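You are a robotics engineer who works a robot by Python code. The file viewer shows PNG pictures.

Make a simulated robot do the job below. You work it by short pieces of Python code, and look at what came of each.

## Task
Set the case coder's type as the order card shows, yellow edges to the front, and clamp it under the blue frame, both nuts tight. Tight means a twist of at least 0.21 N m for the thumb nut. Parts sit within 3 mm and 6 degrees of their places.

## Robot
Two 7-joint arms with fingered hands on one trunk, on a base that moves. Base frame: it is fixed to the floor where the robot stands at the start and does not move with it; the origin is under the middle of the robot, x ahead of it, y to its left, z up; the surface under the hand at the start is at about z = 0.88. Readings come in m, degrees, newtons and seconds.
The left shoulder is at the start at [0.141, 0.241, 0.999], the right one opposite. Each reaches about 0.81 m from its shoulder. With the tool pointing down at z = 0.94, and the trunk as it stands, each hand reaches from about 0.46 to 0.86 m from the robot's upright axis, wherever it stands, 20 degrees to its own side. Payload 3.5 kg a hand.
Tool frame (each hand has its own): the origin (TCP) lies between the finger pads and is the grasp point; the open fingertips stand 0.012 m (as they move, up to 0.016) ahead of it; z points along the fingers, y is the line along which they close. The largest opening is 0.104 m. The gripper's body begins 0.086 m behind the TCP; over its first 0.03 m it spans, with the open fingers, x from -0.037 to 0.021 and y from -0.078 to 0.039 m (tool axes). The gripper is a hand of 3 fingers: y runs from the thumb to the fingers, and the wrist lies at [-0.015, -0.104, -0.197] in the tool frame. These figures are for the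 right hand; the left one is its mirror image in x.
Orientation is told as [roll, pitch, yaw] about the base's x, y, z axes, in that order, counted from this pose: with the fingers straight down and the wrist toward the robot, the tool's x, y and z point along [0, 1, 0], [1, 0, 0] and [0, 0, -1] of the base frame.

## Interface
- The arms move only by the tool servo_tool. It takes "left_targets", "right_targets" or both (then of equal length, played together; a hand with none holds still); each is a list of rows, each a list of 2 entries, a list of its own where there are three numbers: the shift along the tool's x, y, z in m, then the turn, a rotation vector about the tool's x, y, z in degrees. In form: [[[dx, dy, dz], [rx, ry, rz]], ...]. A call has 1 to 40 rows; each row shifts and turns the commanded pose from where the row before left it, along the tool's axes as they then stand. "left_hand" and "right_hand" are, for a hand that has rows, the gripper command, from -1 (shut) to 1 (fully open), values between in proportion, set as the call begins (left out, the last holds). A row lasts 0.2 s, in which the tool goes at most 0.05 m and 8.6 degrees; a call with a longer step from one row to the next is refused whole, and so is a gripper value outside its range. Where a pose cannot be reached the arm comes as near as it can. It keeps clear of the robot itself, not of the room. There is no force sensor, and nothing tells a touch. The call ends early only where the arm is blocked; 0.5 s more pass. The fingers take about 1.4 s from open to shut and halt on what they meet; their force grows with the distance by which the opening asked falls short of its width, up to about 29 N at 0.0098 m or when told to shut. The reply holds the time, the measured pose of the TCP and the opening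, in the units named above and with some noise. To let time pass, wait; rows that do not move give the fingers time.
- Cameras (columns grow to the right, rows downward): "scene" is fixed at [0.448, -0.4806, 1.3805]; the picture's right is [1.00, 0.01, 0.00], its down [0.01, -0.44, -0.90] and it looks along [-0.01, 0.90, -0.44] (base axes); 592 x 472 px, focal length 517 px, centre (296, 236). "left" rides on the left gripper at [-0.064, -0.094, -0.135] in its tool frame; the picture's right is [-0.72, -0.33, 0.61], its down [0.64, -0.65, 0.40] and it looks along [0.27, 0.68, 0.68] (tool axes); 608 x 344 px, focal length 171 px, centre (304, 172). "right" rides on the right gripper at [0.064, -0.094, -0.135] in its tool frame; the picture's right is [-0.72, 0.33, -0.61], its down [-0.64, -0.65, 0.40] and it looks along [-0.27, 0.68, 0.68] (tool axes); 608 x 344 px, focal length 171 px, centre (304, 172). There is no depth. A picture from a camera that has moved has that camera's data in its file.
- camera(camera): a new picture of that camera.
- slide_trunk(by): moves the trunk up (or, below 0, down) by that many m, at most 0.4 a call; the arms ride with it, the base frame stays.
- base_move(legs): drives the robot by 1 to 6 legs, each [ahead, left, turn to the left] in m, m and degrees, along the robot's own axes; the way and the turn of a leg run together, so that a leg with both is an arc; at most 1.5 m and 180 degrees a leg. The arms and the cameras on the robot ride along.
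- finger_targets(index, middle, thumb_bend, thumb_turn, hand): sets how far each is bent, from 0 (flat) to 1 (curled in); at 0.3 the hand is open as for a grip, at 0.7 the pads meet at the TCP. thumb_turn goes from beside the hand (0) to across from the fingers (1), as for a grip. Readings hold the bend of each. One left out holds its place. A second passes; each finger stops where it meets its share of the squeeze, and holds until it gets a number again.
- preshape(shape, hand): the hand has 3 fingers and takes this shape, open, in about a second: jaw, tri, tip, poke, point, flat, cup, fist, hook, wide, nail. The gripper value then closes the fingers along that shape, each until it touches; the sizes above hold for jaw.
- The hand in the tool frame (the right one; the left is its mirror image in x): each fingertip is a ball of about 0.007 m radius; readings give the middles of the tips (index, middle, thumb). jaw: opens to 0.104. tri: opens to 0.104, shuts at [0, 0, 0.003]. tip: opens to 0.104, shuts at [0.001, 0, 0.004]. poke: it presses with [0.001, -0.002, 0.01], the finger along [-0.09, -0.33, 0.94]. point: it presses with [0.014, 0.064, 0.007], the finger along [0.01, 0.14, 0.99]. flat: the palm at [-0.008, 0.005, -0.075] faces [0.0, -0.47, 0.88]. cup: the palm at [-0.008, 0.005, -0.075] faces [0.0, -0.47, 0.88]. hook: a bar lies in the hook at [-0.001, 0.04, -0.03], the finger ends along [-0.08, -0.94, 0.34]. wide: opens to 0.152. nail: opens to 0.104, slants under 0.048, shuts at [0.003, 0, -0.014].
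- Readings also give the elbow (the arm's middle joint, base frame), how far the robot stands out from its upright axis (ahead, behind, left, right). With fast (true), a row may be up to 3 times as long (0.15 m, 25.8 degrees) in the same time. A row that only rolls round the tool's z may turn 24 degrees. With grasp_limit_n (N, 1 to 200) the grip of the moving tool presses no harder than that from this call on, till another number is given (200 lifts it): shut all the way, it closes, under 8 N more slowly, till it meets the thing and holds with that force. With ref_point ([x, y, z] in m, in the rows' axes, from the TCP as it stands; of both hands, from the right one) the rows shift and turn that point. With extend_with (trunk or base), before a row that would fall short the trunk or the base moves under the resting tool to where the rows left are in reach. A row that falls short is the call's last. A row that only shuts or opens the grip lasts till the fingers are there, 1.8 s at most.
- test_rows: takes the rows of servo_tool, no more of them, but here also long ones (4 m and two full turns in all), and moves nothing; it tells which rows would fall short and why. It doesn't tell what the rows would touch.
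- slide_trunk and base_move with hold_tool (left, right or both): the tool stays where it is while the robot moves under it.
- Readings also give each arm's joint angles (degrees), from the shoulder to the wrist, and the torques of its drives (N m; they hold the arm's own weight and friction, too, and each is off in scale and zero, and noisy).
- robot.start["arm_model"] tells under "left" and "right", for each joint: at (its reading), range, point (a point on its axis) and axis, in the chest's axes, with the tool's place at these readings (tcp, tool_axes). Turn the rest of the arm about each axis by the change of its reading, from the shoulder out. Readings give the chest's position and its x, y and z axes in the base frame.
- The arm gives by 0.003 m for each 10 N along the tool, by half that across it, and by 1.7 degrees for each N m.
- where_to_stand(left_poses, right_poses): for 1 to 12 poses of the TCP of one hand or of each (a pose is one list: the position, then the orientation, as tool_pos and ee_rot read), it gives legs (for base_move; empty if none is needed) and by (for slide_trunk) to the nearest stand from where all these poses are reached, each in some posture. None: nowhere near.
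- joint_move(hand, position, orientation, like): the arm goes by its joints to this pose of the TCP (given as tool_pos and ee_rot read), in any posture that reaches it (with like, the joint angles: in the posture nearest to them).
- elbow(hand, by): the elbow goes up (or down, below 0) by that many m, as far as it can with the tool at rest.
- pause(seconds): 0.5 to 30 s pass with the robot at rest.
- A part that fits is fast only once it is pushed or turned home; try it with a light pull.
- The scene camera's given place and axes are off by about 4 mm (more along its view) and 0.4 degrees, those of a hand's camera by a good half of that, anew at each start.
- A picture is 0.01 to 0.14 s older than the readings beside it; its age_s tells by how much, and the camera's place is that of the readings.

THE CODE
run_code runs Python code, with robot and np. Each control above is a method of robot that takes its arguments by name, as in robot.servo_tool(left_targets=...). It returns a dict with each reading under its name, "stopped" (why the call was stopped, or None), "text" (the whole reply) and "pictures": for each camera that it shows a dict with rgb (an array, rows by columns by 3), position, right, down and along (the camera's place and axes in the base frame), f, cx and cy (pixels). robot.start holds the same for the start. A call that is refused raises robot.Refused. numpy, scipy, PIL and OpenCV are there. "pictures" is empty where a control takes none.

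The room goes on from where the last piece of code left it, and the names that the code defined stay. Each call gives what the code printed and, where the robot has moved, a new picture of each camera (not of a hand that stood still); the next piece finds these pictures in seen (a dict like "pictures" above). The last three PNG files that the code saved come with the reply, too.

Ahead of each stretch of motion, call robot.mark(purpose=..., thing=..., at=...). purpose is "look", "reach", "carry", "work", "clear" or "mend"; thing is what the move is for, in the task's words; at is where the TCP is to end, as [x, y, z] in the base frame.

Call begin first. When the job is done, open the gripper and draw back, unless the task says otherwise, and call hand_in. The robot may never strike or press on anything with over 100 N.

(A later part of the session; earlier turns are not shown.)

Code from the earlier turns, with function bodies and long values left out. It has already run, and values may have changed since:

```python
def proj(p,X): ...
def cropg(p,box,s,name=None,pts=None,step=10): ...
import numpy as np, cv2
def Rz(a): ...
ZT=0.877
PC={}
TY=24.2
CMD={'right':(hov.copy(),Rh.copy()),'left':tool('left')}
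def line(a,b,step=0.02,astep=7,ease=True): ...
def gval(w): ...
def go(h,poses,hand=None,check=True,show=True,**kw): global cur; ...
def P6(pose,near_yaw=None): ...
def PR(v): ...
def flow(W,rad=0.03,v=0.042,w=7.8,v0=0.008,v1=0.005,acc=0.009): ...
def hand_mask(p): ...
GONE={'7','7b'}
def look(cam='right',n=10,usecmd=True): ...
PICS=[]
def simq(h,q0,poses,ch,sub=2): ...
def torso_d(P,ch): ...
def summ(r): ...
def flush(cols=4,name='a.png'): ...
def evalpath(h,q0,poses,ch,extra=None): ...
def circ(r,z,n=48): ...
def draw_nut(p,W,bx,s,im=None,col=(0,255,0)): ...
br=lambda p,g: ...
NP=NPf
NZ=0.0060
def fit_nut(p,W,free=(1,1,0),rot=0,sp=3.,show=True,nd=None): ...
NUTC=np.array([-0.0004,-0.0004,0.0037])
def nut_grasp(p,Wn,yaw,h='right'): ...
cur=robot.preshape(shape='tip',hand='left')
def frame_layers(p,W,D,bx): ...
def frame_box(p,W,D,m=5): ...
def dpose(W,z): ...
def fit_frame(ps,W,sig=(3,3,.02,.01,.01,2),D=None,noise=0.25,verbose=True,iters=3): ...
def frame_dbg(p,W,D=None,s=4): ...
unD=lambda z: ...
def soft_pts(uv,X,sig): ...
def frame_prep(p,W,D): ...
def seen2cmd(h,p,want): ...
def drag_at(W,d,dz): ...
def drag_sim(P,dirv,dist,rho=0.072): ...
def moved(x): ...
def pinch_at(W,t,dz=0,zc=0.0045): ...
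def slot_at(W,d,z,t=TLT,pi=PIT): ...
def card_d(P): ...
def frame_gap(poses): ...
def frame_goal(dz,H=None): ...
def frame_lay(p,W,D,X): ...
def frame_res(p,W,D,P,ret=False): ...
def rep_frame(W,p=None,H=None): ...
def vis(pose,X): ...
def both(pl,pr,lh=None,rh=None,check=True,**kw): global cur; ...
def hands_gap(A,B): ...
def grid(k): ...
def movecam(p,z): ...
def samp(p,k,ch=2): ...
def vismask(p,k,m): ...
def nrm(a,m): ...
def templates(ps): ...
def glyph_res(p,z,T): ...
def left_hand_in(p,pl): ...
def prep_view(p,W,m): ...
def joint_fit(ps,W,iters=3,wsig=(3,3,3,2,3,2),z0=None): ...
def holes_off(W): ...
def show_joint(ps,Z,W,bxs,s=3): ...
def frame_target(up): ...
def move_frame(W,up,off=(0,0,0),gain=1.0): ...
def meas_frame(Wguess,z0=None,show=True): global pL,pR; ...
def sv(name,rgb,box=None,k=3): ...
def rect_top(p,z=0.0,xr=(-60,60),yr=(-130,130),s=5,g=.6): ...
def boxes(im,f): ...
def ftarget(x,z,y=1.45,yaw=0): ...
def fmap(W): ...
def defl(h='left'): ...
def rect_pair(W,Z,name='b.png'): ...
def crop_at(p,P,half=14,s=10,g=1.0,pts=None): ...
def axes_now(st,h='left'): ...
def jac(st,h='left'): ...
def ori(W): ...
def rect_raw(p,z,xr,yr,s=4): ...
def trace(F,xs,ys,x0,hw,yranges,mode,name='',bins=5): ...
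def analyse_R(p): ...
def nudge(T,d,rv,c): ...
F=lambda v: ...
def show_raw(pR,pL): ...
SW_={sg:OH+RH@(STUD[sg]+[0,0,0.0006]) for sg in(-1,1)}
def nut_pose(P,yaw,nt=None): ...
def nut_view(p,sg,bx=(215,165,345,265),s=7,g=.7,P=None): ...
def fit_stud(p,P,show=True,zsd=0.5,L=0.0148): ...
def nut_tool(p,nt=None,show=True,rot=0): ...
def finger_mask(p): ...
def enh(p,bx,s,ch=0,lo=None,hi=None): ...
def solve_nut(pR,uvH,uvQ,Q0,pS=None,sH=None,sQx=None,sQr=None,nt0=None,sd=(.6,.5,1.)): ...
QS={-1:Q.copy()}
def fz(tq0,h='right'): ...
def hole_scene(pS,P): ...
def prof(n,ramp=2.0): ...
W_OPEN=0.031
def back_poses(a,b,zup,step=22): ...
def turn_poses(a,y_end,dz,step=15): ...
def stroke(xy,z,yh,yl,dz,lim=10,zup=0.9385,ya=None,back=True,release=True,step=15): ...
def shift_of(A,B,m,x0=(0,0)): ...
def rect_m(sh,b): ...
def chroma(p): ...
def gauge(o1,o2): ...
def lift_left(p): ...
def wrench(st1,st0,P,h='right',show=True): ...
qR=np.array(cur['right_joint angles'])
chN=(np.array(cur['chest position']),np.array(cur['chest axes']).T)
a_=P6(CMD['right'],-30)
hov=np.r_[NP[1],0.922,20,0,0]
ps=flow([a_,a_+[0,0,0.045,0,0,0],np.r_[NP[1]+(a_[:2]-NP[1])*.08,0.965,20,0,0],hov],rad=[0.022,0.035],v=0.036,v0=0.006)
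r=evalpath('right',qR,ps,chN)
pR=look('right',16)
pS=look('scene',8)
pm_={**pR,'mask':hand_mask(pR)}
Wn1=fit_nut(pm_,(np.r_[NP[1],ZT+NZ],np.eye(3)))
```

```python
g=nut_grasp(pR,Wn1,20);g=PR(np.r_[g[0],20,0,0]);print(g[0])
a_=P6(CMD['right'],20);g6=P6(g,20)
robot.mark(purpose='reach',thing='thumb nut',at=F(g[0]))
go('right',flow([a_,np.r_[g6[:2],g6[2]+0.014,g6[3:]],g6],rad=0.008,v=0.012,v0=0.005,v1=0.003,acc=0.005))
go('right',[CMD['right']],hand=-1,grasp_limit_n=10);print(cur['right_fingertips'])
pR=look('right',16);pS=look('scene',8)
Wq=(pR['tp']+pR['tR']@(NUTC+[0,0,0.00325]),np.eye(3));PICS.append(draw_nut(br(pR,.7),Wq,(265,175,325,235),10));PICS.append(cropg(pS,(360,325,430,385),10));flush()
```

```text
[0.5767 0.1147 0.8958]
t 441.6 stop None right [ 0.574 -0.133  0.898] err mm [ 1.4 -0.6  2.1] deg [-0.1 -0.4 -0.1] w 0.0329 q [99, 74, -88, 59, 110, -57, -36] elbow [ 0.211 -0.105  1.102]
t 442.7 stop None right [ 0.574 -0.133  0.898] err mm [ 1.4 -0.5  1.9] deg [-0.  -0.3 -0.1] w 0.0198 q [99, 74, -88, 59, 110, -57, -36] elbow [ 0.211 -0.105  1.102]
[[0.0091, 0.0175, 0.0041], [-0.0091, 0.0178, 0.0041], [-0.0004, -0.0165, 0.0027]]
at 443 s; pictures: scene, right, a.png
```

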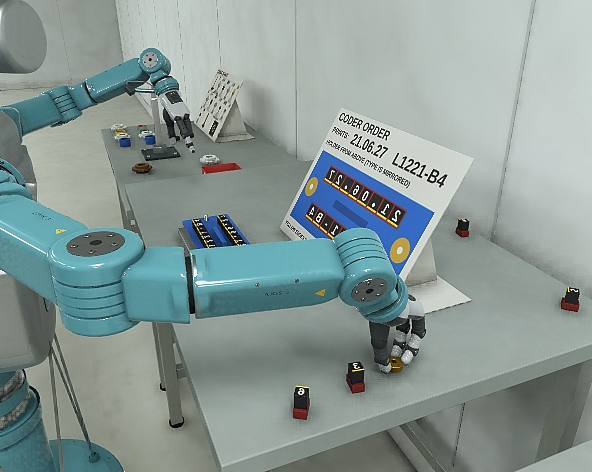

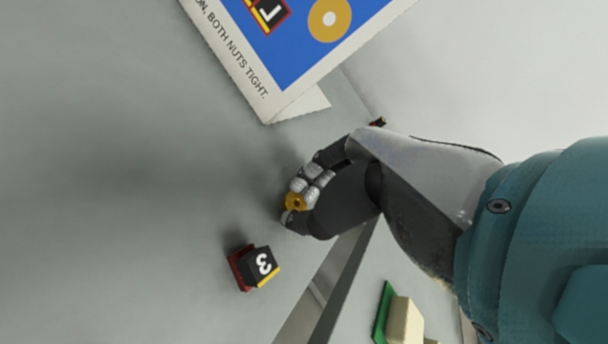

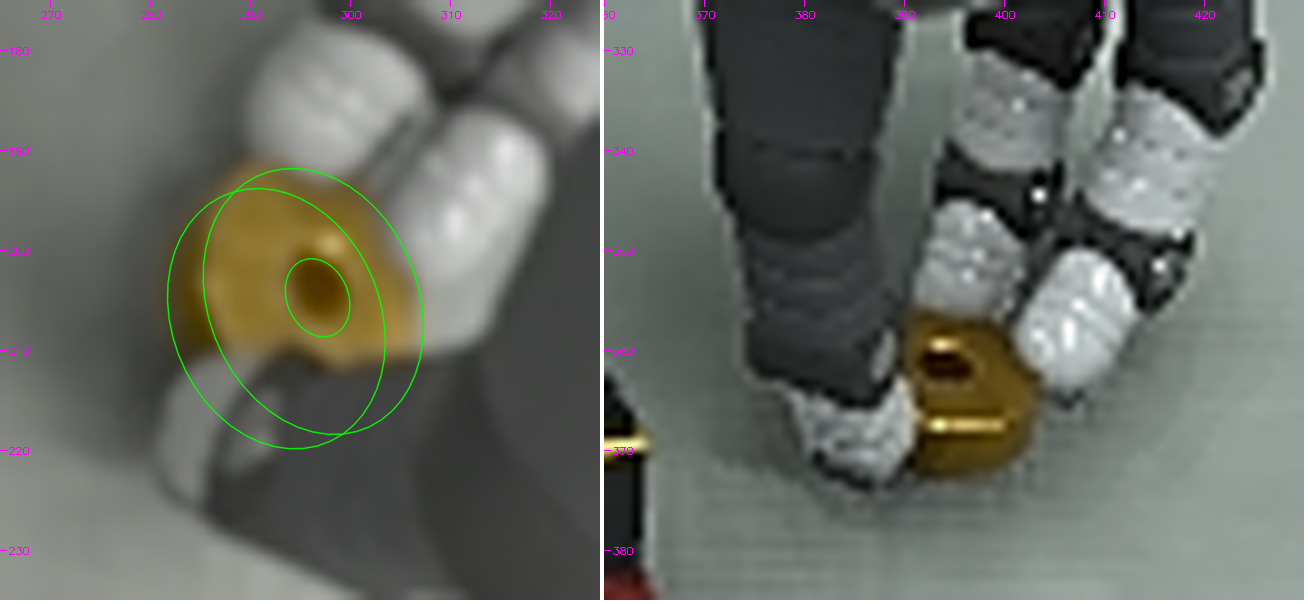

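```python
NT=np.array([-0.0006,0.0003,0.004])
g_=P6(CMD['right'],20);qR=np.array(cur['right_joint angles'])
h2=nut_pose(SW_[1]+[0,0,0.028],160);ps=flow([g_,g_+[0,0,0.088,0,0,0],h2+[0,0,0.014,0,0,0],h2],rad=[0.045,0.03],v=0.038,v0=0.005);r2=evalpath('right',qR,ps,chN);print(summ(r2))
print(np.array([p_[0]@Rz(TY) for p_ in ps]).round(3)[[0,1,2,3,4,5,6,-4,-3,-2,-1]]);print(min(hands_gap(CMD['left'],p_) for p_ in ps))
ys_=np.arange(175,-46,-15);o_,S_=simq('right',r2['q'],[PR(np.r_[SW_[1][:2],0.93,y,0,0]) for y in ys_],chN)
for y,row in zip(ys_,o_): print(y,row[:7].round(0),'E',(row[7:10]@Rz(TY)).round(2),'torso',torso_d(row[None,7:10],chN).round(3),torso_d(row[None,10:13],chN).round(3))
robot.mark(purpose='carry',thing='thumb nut',at=F(h2[:3]))
go('right',ps);print(cur['right_fingertips'])
pR=look('right',40);pS=look('scene',24);pL=look('left',24)
im=nut_view(pR,1);Wq=(pR['tp']+pR['tR']@(NT+[0,0,0.00325]),np.eye(3));PICS.append(draw_nut(pR,Wq,(215,165,345,265),7,im));PICS.append(cropg(br(pL,.7),(285,55,345,115),8));flush()
```

```text
arm 117 hand 65 self 207 margin 9(j6) err 0.0 rows 24 dq 6 q [107, 4, -82, 55, 126, -105, -96]
[[ 0.573 -0.132  0.905]
 [ 0.573 -0.132  0.922]
 [ 0.573 -0.131  0.948]
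 [ 0.57  -0.116  0.976]
 [ 0.563 -0.086  0.984]
 [ 0.557 -0.056  0.984]
 [ 0.55  -0.026  0.984]
 [ 0.459  0.396  0.983]
 [ 0.454  0.417  0.982]
 [ 0.451  0.431  0.977]
 [ 0.45   0.434  0.969]]
0.19000599916665034
175 [ 104.   -2.  -85.   48.  121. -111. -112.] E [0.37 0.23 1.11] torso [0.252] [0.384]
160 [ 103.    5.  -84.   56.  123. -102.  -97.] E [0.38 0.2  1.1 ] torso [0.274] [0.381]
145 [103.  11. -83.  66. 124. -92. -83.] E [0.38 0.16 1.1 ] torso [0.294] [0.372]
130 [103.  17. -84.  75. 122. -81. -68.] E [0.38 0.13 1.1 ] torso [0.312] [0.358]
115 [104.  23. -86.  84. 118. -70. -52.] E [0.37 0.1  1.1 ] torso [0.327] [0.34]
100 [106.  27. -89.  93. 112. -60. -34.] E [0.37 0.08 1.11] torso [0.336] [0.318]
85 [110.  30. -94. 101. 103. -52. -11.] E [0.36 0.07 1.13] torso [0.34] [0.293]
70 [115.  30. -99. 107.  90. -48.  15.] E [0.36 0.06 1.15] torso [0.338] [0.266]
55 [ 118.   29. -102.  112.   77.  -50.   41.] E [0.35 0.07 1.17] torso [0.331] [0.24]
40 [ 120.   26. -103.  115.   68.  -58.   64.] E [0.36 0.08 1.18] torso [0.321] [0.215]
25 [ 121.   22. -103.  116.   65.  -68.   82.] E [0.36 0.1  1.18] torso [0.307] [0.195]
10 [ 121.   17. -103.  114.   65.  -78.   97.] E [0.36 0.13 1.19] torso [0.29] [0.183]
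-5 [ 122.   12. -103.  111.   69.  -87.  111.] E [0.36 0.16 1.19] torso [0.273] [0.179]
-20 [ 121.    7. -103.  105.   74.  -95.  122.] E [0.36 0.18 1.19] torso [0.256] [0.184]
-35 [ 120.    2. -102.   98.   79. -102.  133.] E [0.36 0.21 1.18] torso [0.242] [0.198]
t 447.9 stop None right [0.451 0.434 0.966] err mm [ 0.6  0.  -2.5] deg [-0.3 -0.1 -0.2] w 0.0204 q [106, 4, -82, 54, 125, -105, -96] elbow [0.376 0.2   1.124]
[[0.0076, 0.0186, 0.004], [-0.0086, 0.0169, 0.0039], [-0.0013, -0.0167, 0.0033]]
at 448 s; pictures: scene, right, a.png
```

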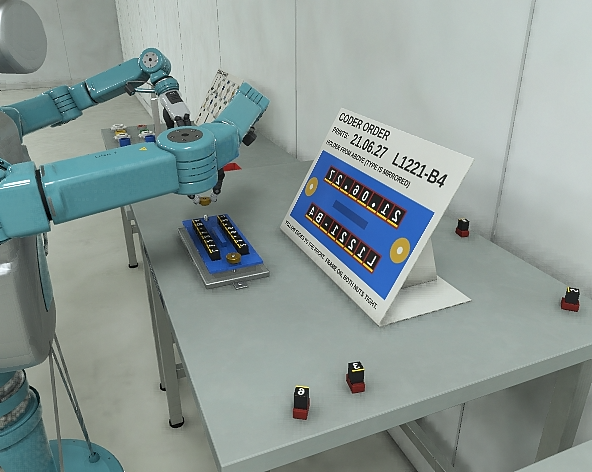

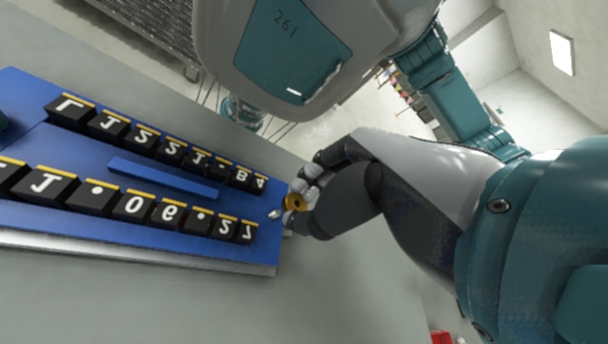

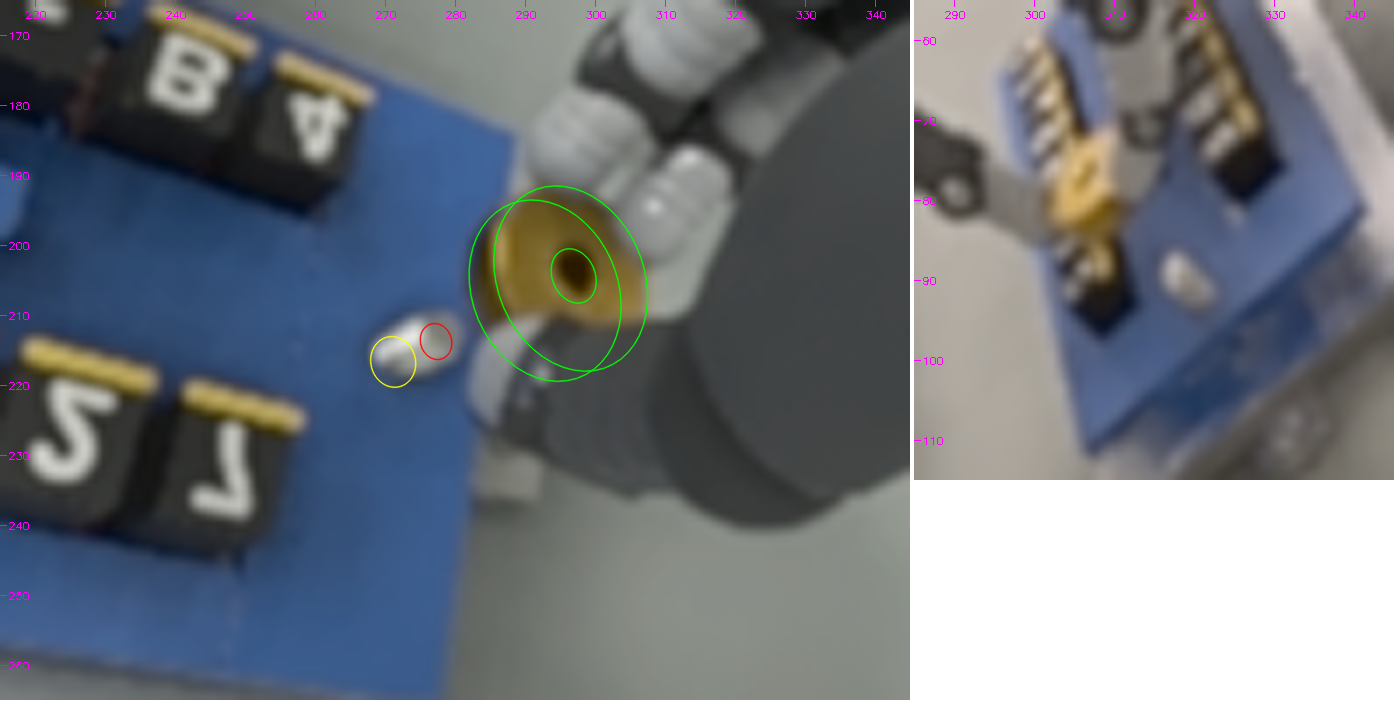

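```python
pm_={**pR,'mask':np.ones((344,608))};pm_['mask'][:,281:]=0
Q1=fit_stud(pm_,SW_[1]);uvQ=proj(pR,Q1-[0,0,0.007])
def bore(p,c=(297,204)):
    a=p['rgb'][c[1]-6:c[1]+6,c[0]-6:c[0]+6,0].astype(float);yy,xx=np.mgrid[c[1]-6:c[1]+6,c[0]-6:c[0]+6]+.5;th=(a[3:9,3:9].min()+np.median(a[a>np.median(a)-5]))/2
    w=np.clip((th+8-a)/16,0,1)*(np.hypot(xx-c[0],yy-c[1])<5);return np.array([(w*xx).sum(),(w*yy).sum()])/w.sum()
uvH=bore(pR);print(uvH)
N,Q1,nt=solve_nut(pR,uvH,uvQ,SW_[1],nt0=np.array([-0.0008,0.0005,0.004]))
def overlay(p,bx,s,N,Q,off=(0,0),g=.7):
    im=cropg(br(p,g),bx,s,step=5)
    for V_,col in((circ(.003,0)+Q,(255,0,0)),(circ(.0044,-0.0148)+Q,(255,255,0)),(circ(.0136,0.00325)+N,(0,255,0)),(circ(.0136,-0.00325)+N,(0,160,0)),(circ(.004,0.00245)+N,(0,255,0))): cv2.polylines(im,[np.int32(((proj(p,V_)+off-bx[:2])*s-.5)*16)],True,col,1,cv2.LINE_AA,4)
    return im
PICS.append(overlay(pR,(262,186,314,226),13,N,Q1));PICS.append(overlay(pS,(192,192,220,228),16,N,Q1,(0.37,0)));PICS.append(overlay(pL,(296,66,330,100),16,N,Q1));PICS.append(cropg(br(pS,.7),(192,192,220,228),16,step=5));flush()
```

```text
stud change [-1.13  0.04  0.21] rms 7.3
[297.4122 203.1116]
nut in tool [-0.23  1.22  2.67] stud change [-1.19  0.08  0.06] res [ 0.9  1.4 -1.3 -0.6  0.   0.1 -0.2  0.9 -0.1  0.1  0.   0. ] 
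nut - stud [ 0.54 -0.68 37.73]
at 448 s; pictures: a.png
```

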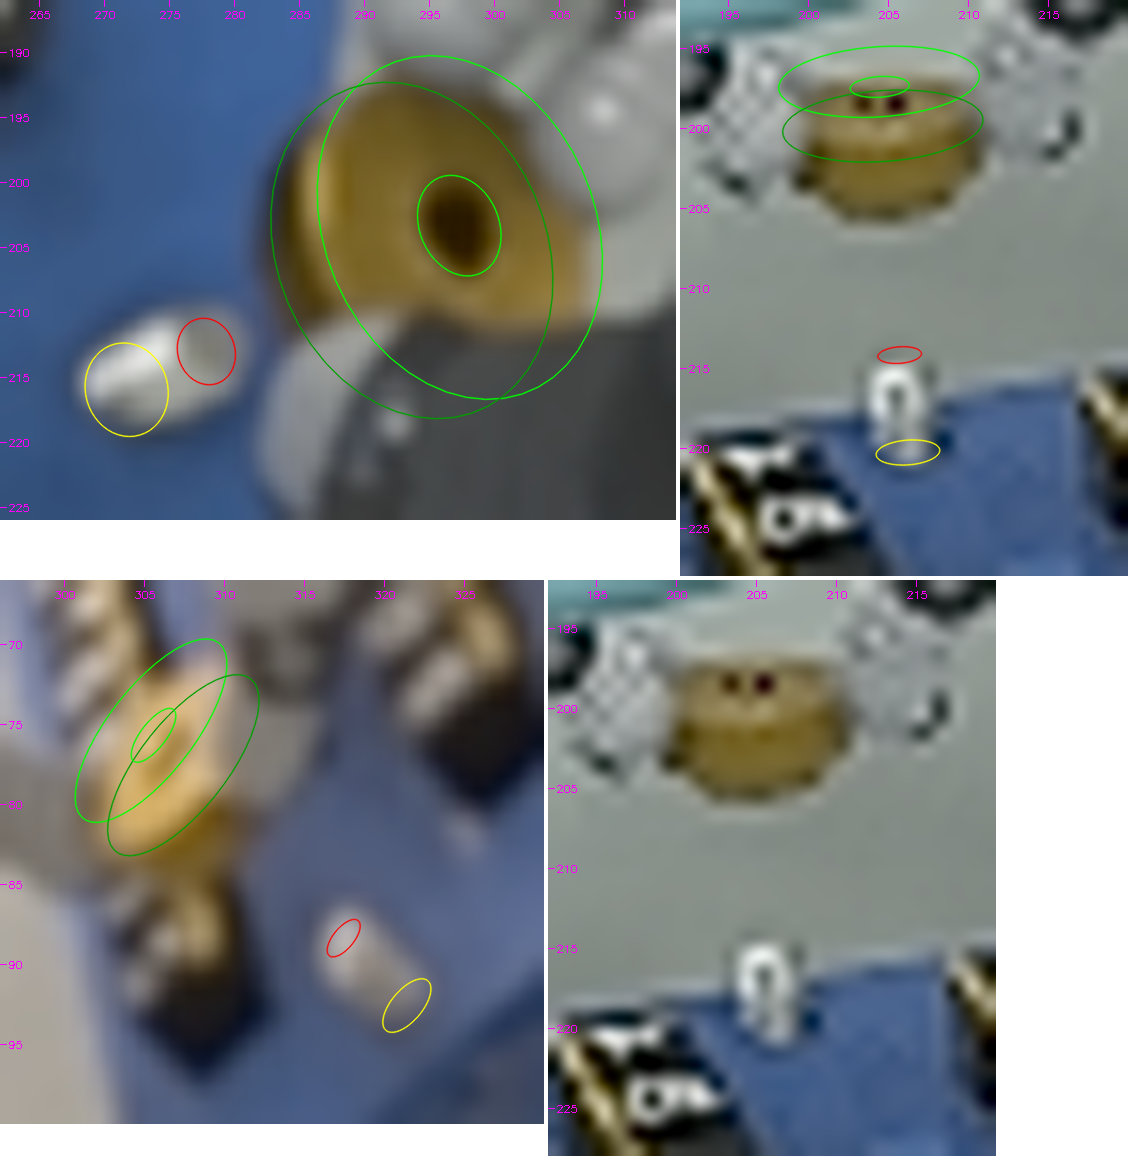

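```python
N,Q1,nt=solve_nut(pR,uvH,uvQ,SW_[1],pS,(204.5,198.4),205.8,214.9,nt0=np.array([-0.0008,0.0009,0.0045]),sd=(.7,.7,1.2))
print(proj(pL,N+[0,0,.00325]),proj(pL,Q1))
NT=nt.copy();QS[1]=Q1.copy()
bias=pR['tp']-CMD['right'][0];print(bias*1e3);bias[2]=0
tgt=nut_pose(Q1-bias+[0,0,0.002],160)
robot.mark(purpose='carry',thing='thumb nut',at=F(tgt[:3]))
a_=P6(CMD['right'],160)
go('right',flow([a_,np.r_[tgt[:2],tgt[2]+0.012,tgt[3:]],tgt],rad=0.008,v=0.012,v0=0.004,v1=0.002,acc=0.004));defl('right');tq0=np.array(cur['right_joint torques']);print(tq0)
pR=look('right',24);pS=look('scene',16);pL=look('left',24);N=pR['tp']+pR['tR']@NT;print(bore(pR),proj(pR,N+[0,0,.00245]))
PICS.append(overlay(pR,(262,186,314,226),13,N,Q1));PICS.append(overlay(pS,(192,196,220,228),16,N,Q1,(0.22,0.6)));PICS.append(overlay(pL,(300,70,330,100),16,N,Q1));PICS.append(cropg(br(pS,.7),(192,196,220,228),16,step=5));flush()
```

```text
nut in tool [-0.33  1.43  3.  ] stud change [-1.38  0.13 -0.07] res [ 0.7  0.8 -1.3 -0.7  0.1 -0.1 -0.3  0.8  0.2 -0.3  0.1  0.3 -0.8 -0.2  0.5  0.4] 
nut - stud [ 0.52 -0.65 37.53]
[305.506   75.5329] [317.5774  88.4032]
[ 0.2358 -0.1613 -0.7841]
t 449.0 stop None right [0.451 0.435 0.942] err mm [0.9 0.5 0.1] deg [-0.2 -0.2 -0.2] w 0.0205 q [103, 4, -83, 55, 123, -103, -97] elbow [0.375 0.202 1.108]
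reading-cmd [1.05 0.06 0.11] [-0.25 -0.12 -0.2 ] [[0.0076, 0.0186, 0.004], [-0.0086, 0.0169, 0.0039], [-0.0013, -0.0167, 0.0033]]
[13.86  0.99  4.27  0.27  0.27 -0.13  0.02]
[297.667  202.9869] [297.3287 203.319 ]
at 449 s; pictures: scene, right, a.png
```

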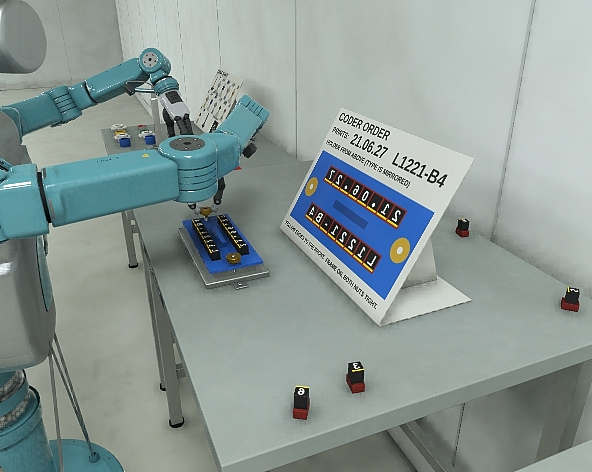

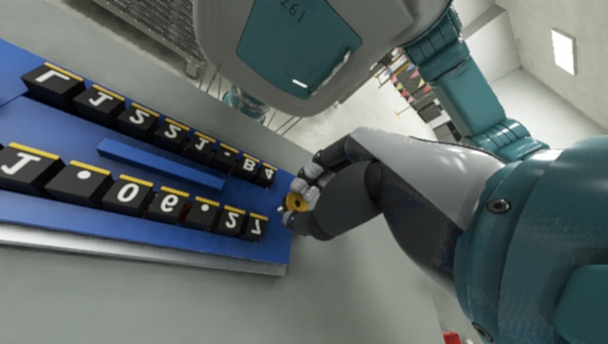

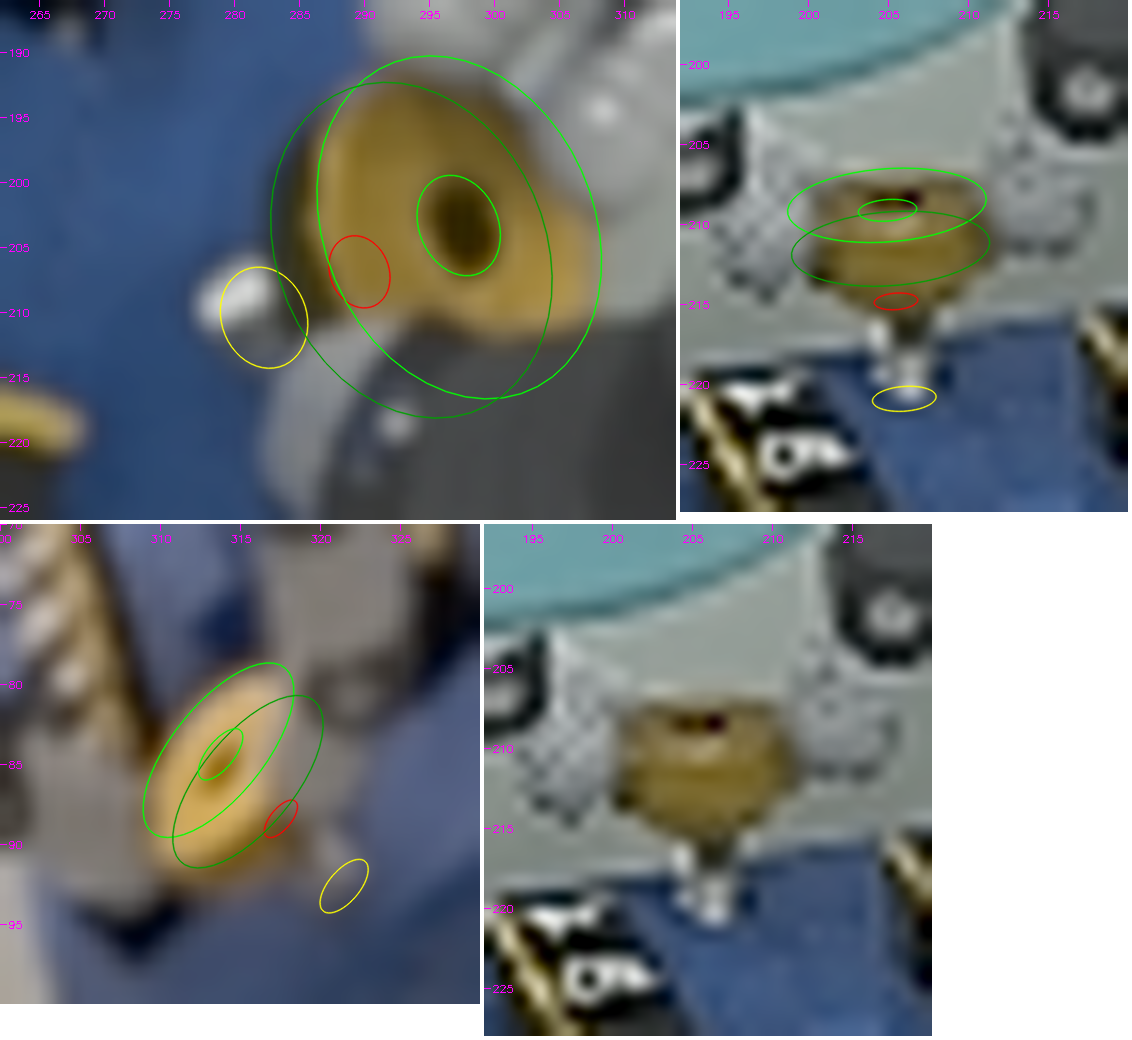

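```python
robot.mark(purpose='carry',thing='thumb nut',at=F(nut_pose(Q1-bias-[0,0,0.0095],160)[:3]))
for depth in(0.005,0.0098):
    t1=nut_pose(Q1-bias-[0,0,depth],160)
    go('right',line(CMD['right'],PR(t1),step=0.0035),show=False);defl('right');f_=fz(tq0);pS=look('scene',10)
    print(depth,'Fz %.1f'%f_,cur['right_joint torques'])
    if f_>2.0: break
pR=look('right',16);pL=look('left',24);N=pR['tp']+pR['tR']@NT
PICS.append(overlay(pR,(262,186,314,226),13,N,Q1));PICS.append(overlay(pL,(300,70,330,100),16,N,Q1));PICS.append(cropg(br(pS,.7),(192,196,220,228),16,step=5));flush()
```

```text
reading-cmd [ 1.18 -1.41 -1.89] [-0.35 -0.09 -0.2 ] [[0.0076, 0.0186, 0.004], [-0.0086, 0.0169, 0.0039], [0.0, -0.0168, 0.0022]]
0.005 Fz -3.2 [15.67, 1.13, 5.26, 0.38, 0.51, -0.12, 0.0]
reading-cmd [0.59 0.26 0.81] [-0.22 -0.03 -0.3 ] [[0.0076, 0.0186, 0.004], [-0.0092, 0.0166, 0.0027], [0.0, -0.0168, 0.0022]]
0.0098 Fz 2.5 [12.56, 0.72, 4.05, 0.78, 0.12, 0.24, -0.01]
at 451 s; pictures: scene, right, a.png
```

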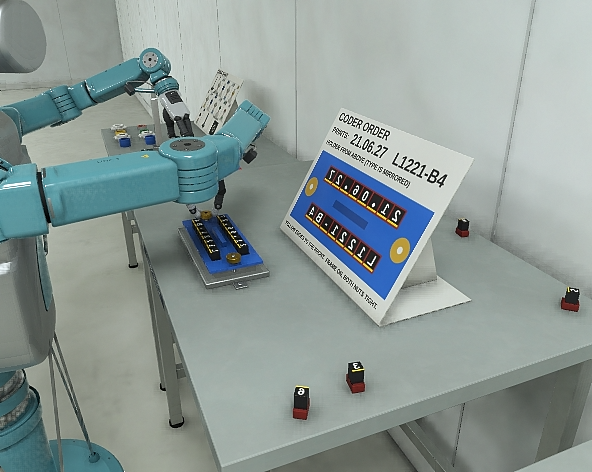

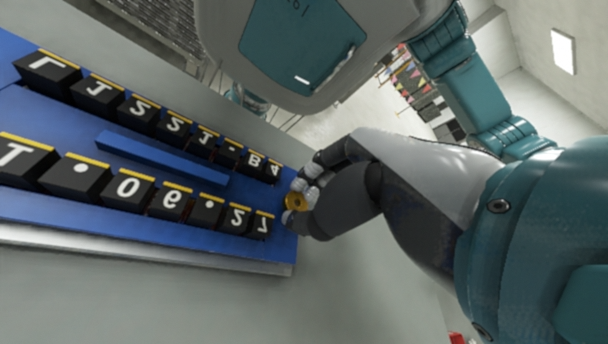

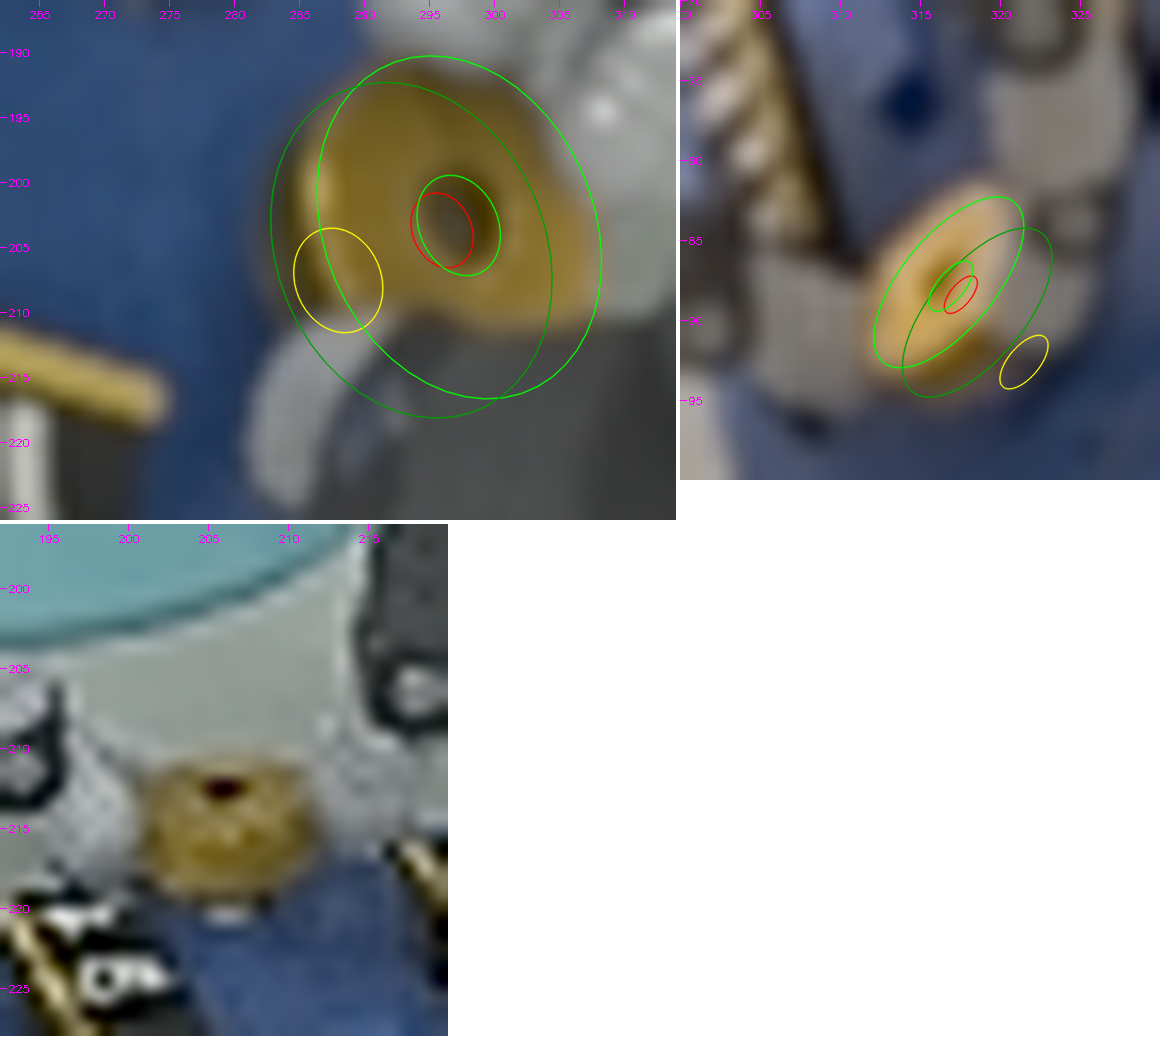

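```python
NTa=np.array([-0.0003,0.0012,NT[2]]);Pax=CMD['right'][0]+CMD['right'][1]@(NTa+[0,0,0.00925])
n=23;s=np.arange(1,n+1)/n;vel=np.minimum(1,np.minimum(s*n+.2,(1-s)*n+1.)/2.5);s=np.cumsum(vel)/vel.sum()
ps=[PR(nut_pose(Pax-[0,0,0.0005*x_],160-167*x_,NTa)) for x_ in s]
print(summ(evalpath('right',np.array(cur['right_joint angles']),ps,chN)))
robot.mark(purpose='work',thing='thumb nut',at=F(ps[-1][0]))
go('right',ps);print(cur['right_fingertips'],cur['right_joint torques']);o_={'end':look('right',10)}
go('right',[CMD['right']],hand=gval(W_OPEN),show=False);o_['open']=look('right',16);o_['scene']=look('scene',16);o_['left']=look('left',20);SL=[o_]
wrench(o_['end']['state'],o_['open']['state'],Q1)
PICS.append(nut_view(o_['end'],1,(255,170,325,240),6,P=Q1));PICS.append(nut_view(o_['open'],1,(255,170,325,240),6,P=Q1));PICS.append(cropg(br(o_['left'],.7),(295,65,340,110),10));PICS.append(cropg(br(o_['scene'],.7),(185,196,230,232),12,step=5));flush()
```

```text
arm 121 hand 123 self 129 margin 15(j6) err 0.0 rows 23 dq 14 q [122, 11, -103, 110, 69, -89, 113]
t 455.8 stop None right [0.448 0.436 0.93 ] err mm [ 0.5 -0.2  1.3] deg [-0.2 -0.4 -0. ] w 0.0187 q [118, 11, -102, 110, 67, -90, 112] elbow [0.368 0.16  1.186]
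[[0.0076, 0.0166, 0.0025], [-0.0085, 0.0158, 0.0041], [-0.0014, -0.0186, 0.0035]] [11.17, -0.11, 6.01, -1.36, -0.51, 0.91, 0.23]
F [-2.4 -9.6  4.6] M [ 0.94 -0.25  0.57] sd [0.95 1.76 0.9  0.34 0.22 0.19]
at 457 s; pictures: scene, right, a.png
```

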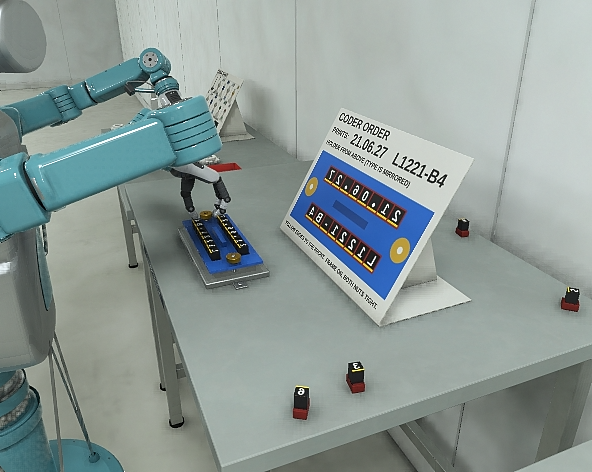

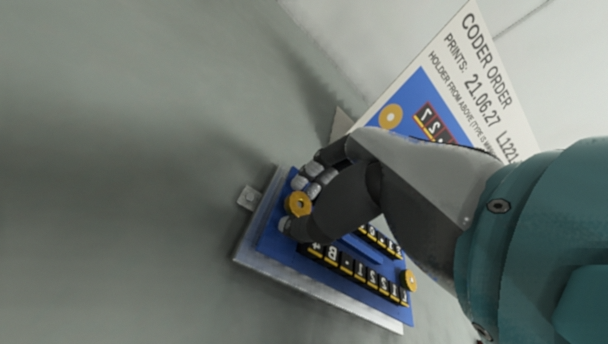

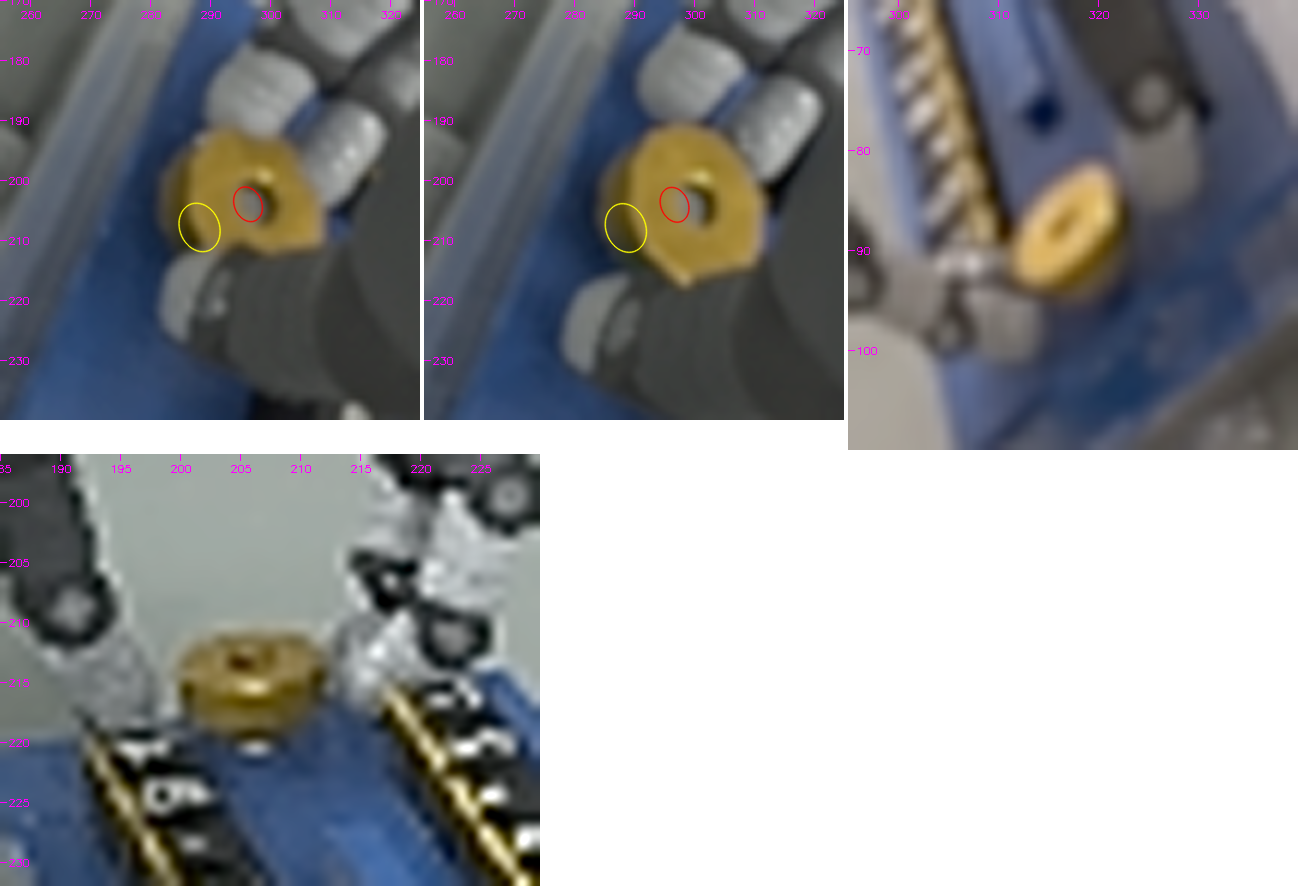

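```python
def nut_at(p,ztop,guess):
    """nut centre from its top face, free of the fingers"""
    m=np.ones((344,608),np.uint8)
    for poly in ([[278,214],[286,213],[298,216],[303,214],[330,211],[330,240],[278,240]],[[288,170],[330,170],[330,204],[309,204],[304,198],[301,192],[292,191]]): cv2.fillPoly(m,[np.int32(np.array(poly))],0)
    Wn=fit_nut({**p,'mask':m*1.},(np.r_[guess[:2],ztop-0.0065],np.eye(3)),show=False);return Wn[0]
ntopL=Q1[2]+0.0026
c1=nut_at(SL[0]['open'],ntopL,Q1);print('axis seen - Q1',((c1-Q1)@Rz(TY)*1e3).round(2),'fused-cmd',((SL[0]['open']['tp']-CMD['right'][0])@Rz(TY)*1e3).round(2))
cA=(c1-(SL[0]['open']['tp']-CMD['right'][0]))[:2];cB=(Q1-bias)[:2];xyL=0.6*cA+0.4*cB;print((np.r_[xyL,0]-np.r_[Q1[:2],0])@Rz(TY)*1e3)
def strokeL(z,lim=10,yh=167,yl=-7,dz=0.0003,step=14):
    o=stroke(xyL,z,yh,yl,dz,lim=lim,step=step);o['left']=look('left',20);SL.append(o);wrench(o['end']['state'],o['open']['state'],Q1)
    s=shift_of(chroma(SL[0]['scene']),chroma(o['scene']),rect_m((472,592),(201,208,211,219)))
    A,B=SL[0]['left'],o['left'];n=shift_of(chroma(A),chroma(B),rect_m((344,608),(312,80,323,96)));d=proj(A,Q1-[0,0,.001])-proj(A,Q1)
    print('nut down: scene %.2f left cam %.2f mm'%(s[1]/.41,n@d/(d@d)),'| TCP z over stud top: hi %.1f end %.1f open %.1f'%tuple((o[k]['state']['right_tool_pos'][2]-Q1[2])*1e3 for k in('hi','end','open')))
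    return o
zg=ntopL+0.0015
for i_ in range(2):
    o_=strokeL(zg);zg-=0.0006
    for k_ in('hi','open'): print(k_,((nut_at(o_[k_],zg-0.0015+(0.0006 if k_=='hi' else 0),Q1)-o_[k_]['tp'])@Rz(TY)*1e3).round(2))
    for k_ in('hi','grip','end','open'): PICS.append(nut_view(o_[k_],1,(270,180,320,230),6,P=Q1))
flush()
```

```text
axis seen - Q1 [ 0.48 -2.65 -3.9 ] fused-cmd [ 0.29  0.09 -0.5 ]
[ 0.054  -1.5469  0.    ]
grip 0.0181 [[0.0091, 0.0167, 0.0042], [-0.0089, 0.0157, 0.004], [0.0, -0.0189, 0.0036]]
t 464.3 stop None right [0.449 0.435 0.93 ] err mm [-0.3  1.3 -1.2] deg [ 0.1  0.1 -0.1] w 0.0173 q [119, 12, -102, 110, 68, -90, 112] elbow [0.366 0.16  1.186]
[[0.0078, 0.0155, 0.0043], [-0.0089, 0.0157, 0.004], [0.0, -0.0189, 0.0036]] [13.55, 2.22, 5.86, -1.27, -0.44, -0.85, 0.04]
[12.79, 1.67, 6.0, -0.8, -0.52, -0.09, 0.03]
F [-0.1  0.9 -2.1] M [ 0.43 -0.1   0.36] sd [0.95 1.76 0.9  0.35 0.22 0.19]
nut down: scene 0.86 left cam 0.45 mm | TCP z over stud top: hi 3.2 end 2.6 open 1.7
hi [-1.    1.8  -7.59]
open [ 0.72 -1.01 -7.6 ]
grip 0.0198 [[0.009, 0.0161, 0.0039], [-0.0091, 0.0166, 0.0035], [0.0, -0.0183, 0.003]]
t 472.8 stop None right [0.449 0.434 0.93 ] err mm [ 0.5 -0.  -0.8] deg [ 0.1 -0.2 -0.1] w 0.0185 q [118, 12, -101, 110, 66, -91, 112] elbow [0.369 0.16  1.178]
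[[0.0091, 0.0156, 0.0037], [-0.0091, 0.0166, 0.0035], [0.0007, -0.0178, 0.0029]] [13.06, 2.87, 6.04, -1.81, -0.64, -0.3, 0.02]
[12.77, 1.44, 6.24, -1.33, -0.51, -0.13, 0.06]
F [-2.   2.9 -0.7] M [-0.44 -0.28 -0.28] sd [0.96 1.76 0.9  0.35 0.22 0.19]
nut down: scene 1.22 left cam 1.34 mm | TCP z over stud top: hi 1.7 end 2.4 open 2.5
hi [-1.06  1.46 -7.45]
open [ 0.79 -0.92 -7.92]
at 474 s; pictures: scene, a.png
```

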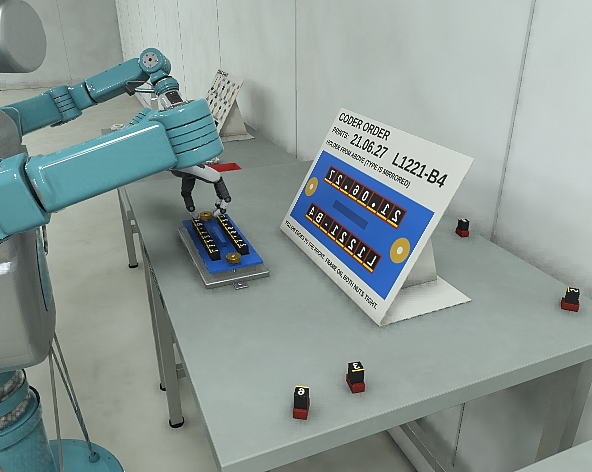

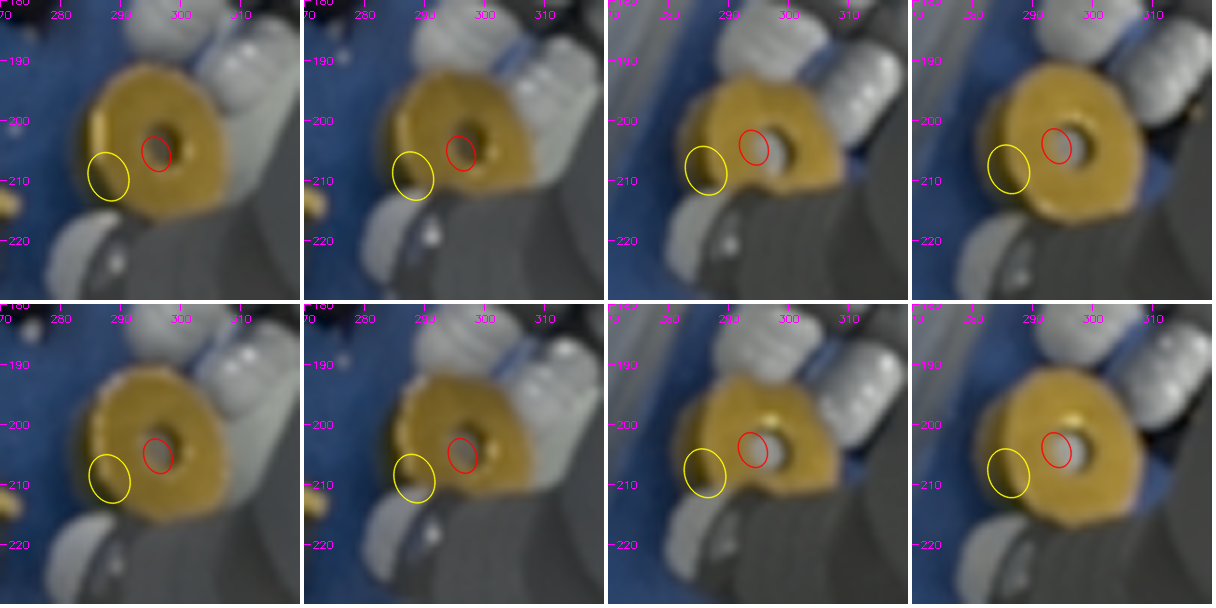

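```python
def lift_right(o):
    s=shift_of(chroma(SL[0]['scene']),chroma(o['scene']),rect_m((472,592),(210,263,228,277))|rect_m((472,592),(243,255,264,270)));print('right end up %.2f mm'%(-s[1]/.485));return -s[1]/.485
for i_ in range(5):
    o_=strokeL(zg);zg-=0.0006;up_=lift_right(o_)
    if i_>=1: PICS.append(nut_view(o_['open'],1,(270,180,320,230),6,P=Q1))
    if cur['stopped'] or up_>0.3: break
PICS.append(cropg(br(o_['scene'],.7),(185,196,270,285),7));flush()
```

```text
grip 0.0216 [[0.0092, 0.0175, 0.0043], [-0.0086, 0.018, 0.0037], [0.0003, -0.0183, 0.0029]]
t 481.1 stop None right [0.449 0.434 0.929] err mm [ 0.2 -0.  -0.6] deg [ 0.1 -0.1  0. ] w 0.0189 q [117, 12, -101, 110, 66, -91, 112] elbow [0.369 0.159 1.178]
[[0.0089, 0.016, 0.0038], [-0.0093, 0.016, 0.003], [0.0003, -0.0183, 0.0029]] [13.0, 1.51, 6.38, -1.98, -0.8, -0.26, 0.12]
[12.52, 1.75, 6.31, -1.13, -0.52, -0.08, 0.05]
F [-2.  -2.7 -0.5] M [ 0.58 -0.12  0.37] sd [0.96 1.75 0.9  0.35 0.22 0.19]
nut down: scene 1.55 left cam 1.63 mm | TCP z over stud top: hi 2.4 end 2.0 open 2.1
right end up -0.02 mm
grip 0.0214 [[0.0092, 0.0164, 0.004], [-0.0094, 0.0168, 0.0034], [0.0003, -0.0178, 0.0025]]
t 490.0 stop None right [0.449 0.433 0.927] err mm [-0.  -0.4 -1.8] deg [-0.  -0.2  0.1] w 0.0205 q [116, 12, -100, 110, 66, -92, 111] elbow [0.37  0.158 1.174]
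[[0.0092, 0.0164, 0.0043], [-0.0087, 0.0155, 0.0025], [-0.0012, -0.0178, 0.0028]] [13.52, 1.6, 6.87, -1.8, -1.0, -0.17, 0.07]
[12.42, 1.5, 5.83, -0.92, -0.53, -0.15, 0.07]
F [-2.2 -2.  -3. ] M [ 0.34 -0.3   0.12] sd [0.96 1.75 0.89 0.35 0.22 0.19]
nut down: scene 2.49 left cam 2.40 mm | TCP z over stud top: hi 0.6 end 0.2 open 0.5
right end up -0.03 mm
grip 0.0186 [[0.0088, 0.0154, 0.0038], [-0.0093, 0.0164, 0.0043], [-0.0007, -0.018, 0.0033]]
t 498.9 stop None right [0.449 0.434 0.927] err mm [ 0.4  0.5 -1.4] deg [-0.1 -0.   0.2] w 0.0177 q [117, 12, -101, 110, 66, -91, 111] elbow [0.368 0.157 1.178]
[[0.0088, 0.0154, 0.0038], [-0.0093, 0.0164, 0.0043], [-0.001, -0.0195, 0.0031]] [13.32, 1.65, 6.37, -1.71, -0.87, -0.19, 0.04]
[12.76, 1.38, 6.0, -0.74, -0.5, -0.1, 0.09]
F [-2.9 -1.7 -1.4] M [ 0.37 -0.35  0.1 ] sd [0.95 1.76 0.9  0.35 0.22 0.19]
nut down: scene 3.14 left cam 2.97 mm | TCP z over stud top: hi -0.0 end -0.0 open -0.2
right end up -0.01 mm
grip 0.0216 [[0.0085, 0.0171, 0.0042], [-0.0094, 0.0175, 0.0045], [-0.0011, -0.0192, 0.004]]
t 507.5 stop None right [0.449 0.434 0.926] err mm [-0.4  0.4 -1.8] deg [-0.1 -0.3 -0. ] w 0.0201 q [116, 12, -100, 110, 65, -92, 111] elbow [0.368 0.157 1.174]
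[[0.0084, 0.0163, 0.0042], [-0.0094, 0.0175, 0.0045], [-0.0009, -0.0188, 0.0033]] [12.76, 2.89, 6.26, -1.28, -0.6, -0.43, 0.0]
[12.75, 1.71, 6.24, -0.92, -0.5, -0.1, 0.06]
F [-1.2  2.4 -1.1] M [-0.2  -0.17 -0.14] sd [0.96 1.75 0.89 0.35 0.22 0.19]
nut down: scene 3.33 left cam 3.64 mm | TCP z over stud top: hi -0.4 end -1.0 open -1.0
right end up -0.03 mm
grip 0.0198 [[0.009, 0.017, 0.0044], [-0.0086, 0.0172, 0.0039], [-0.0007, -0.0182, 0.0037]]
t 516.2 stop None right [0.449 0.434 0.926] err mm [-0.  -0.3 -1.2] deg [-0.2 -0.3  0.3] w 0.0189 q [117, 12, -101, 110, 66, -91, 112] elbow [0.368 0.159 1.173]
[[0.0092, 0.016, 0.004], [-0.0092, 0.0158, 0.004], [-0.0007, -0.0182, 0.0037]] [14.06, 2.18, 5.99, -2.34, -1.18, -0.58, 0.14]
[12.53, 2.33, 6.05, -0.86, -0.5, -0.13, 0.01]
F [-3.4 -3.6 -1. ] M [0.85 0.02 0.57] sd [0.96 1.75 0.9  0.34 0.23 0.19]
nut down: scene 4.54 left cam 4.25 mm | TCP z over stud top: hi -0.8 end -1.0 open -1.4
right end up -0.02 mm
at 517 s; pictures: scene, right, a.png
```

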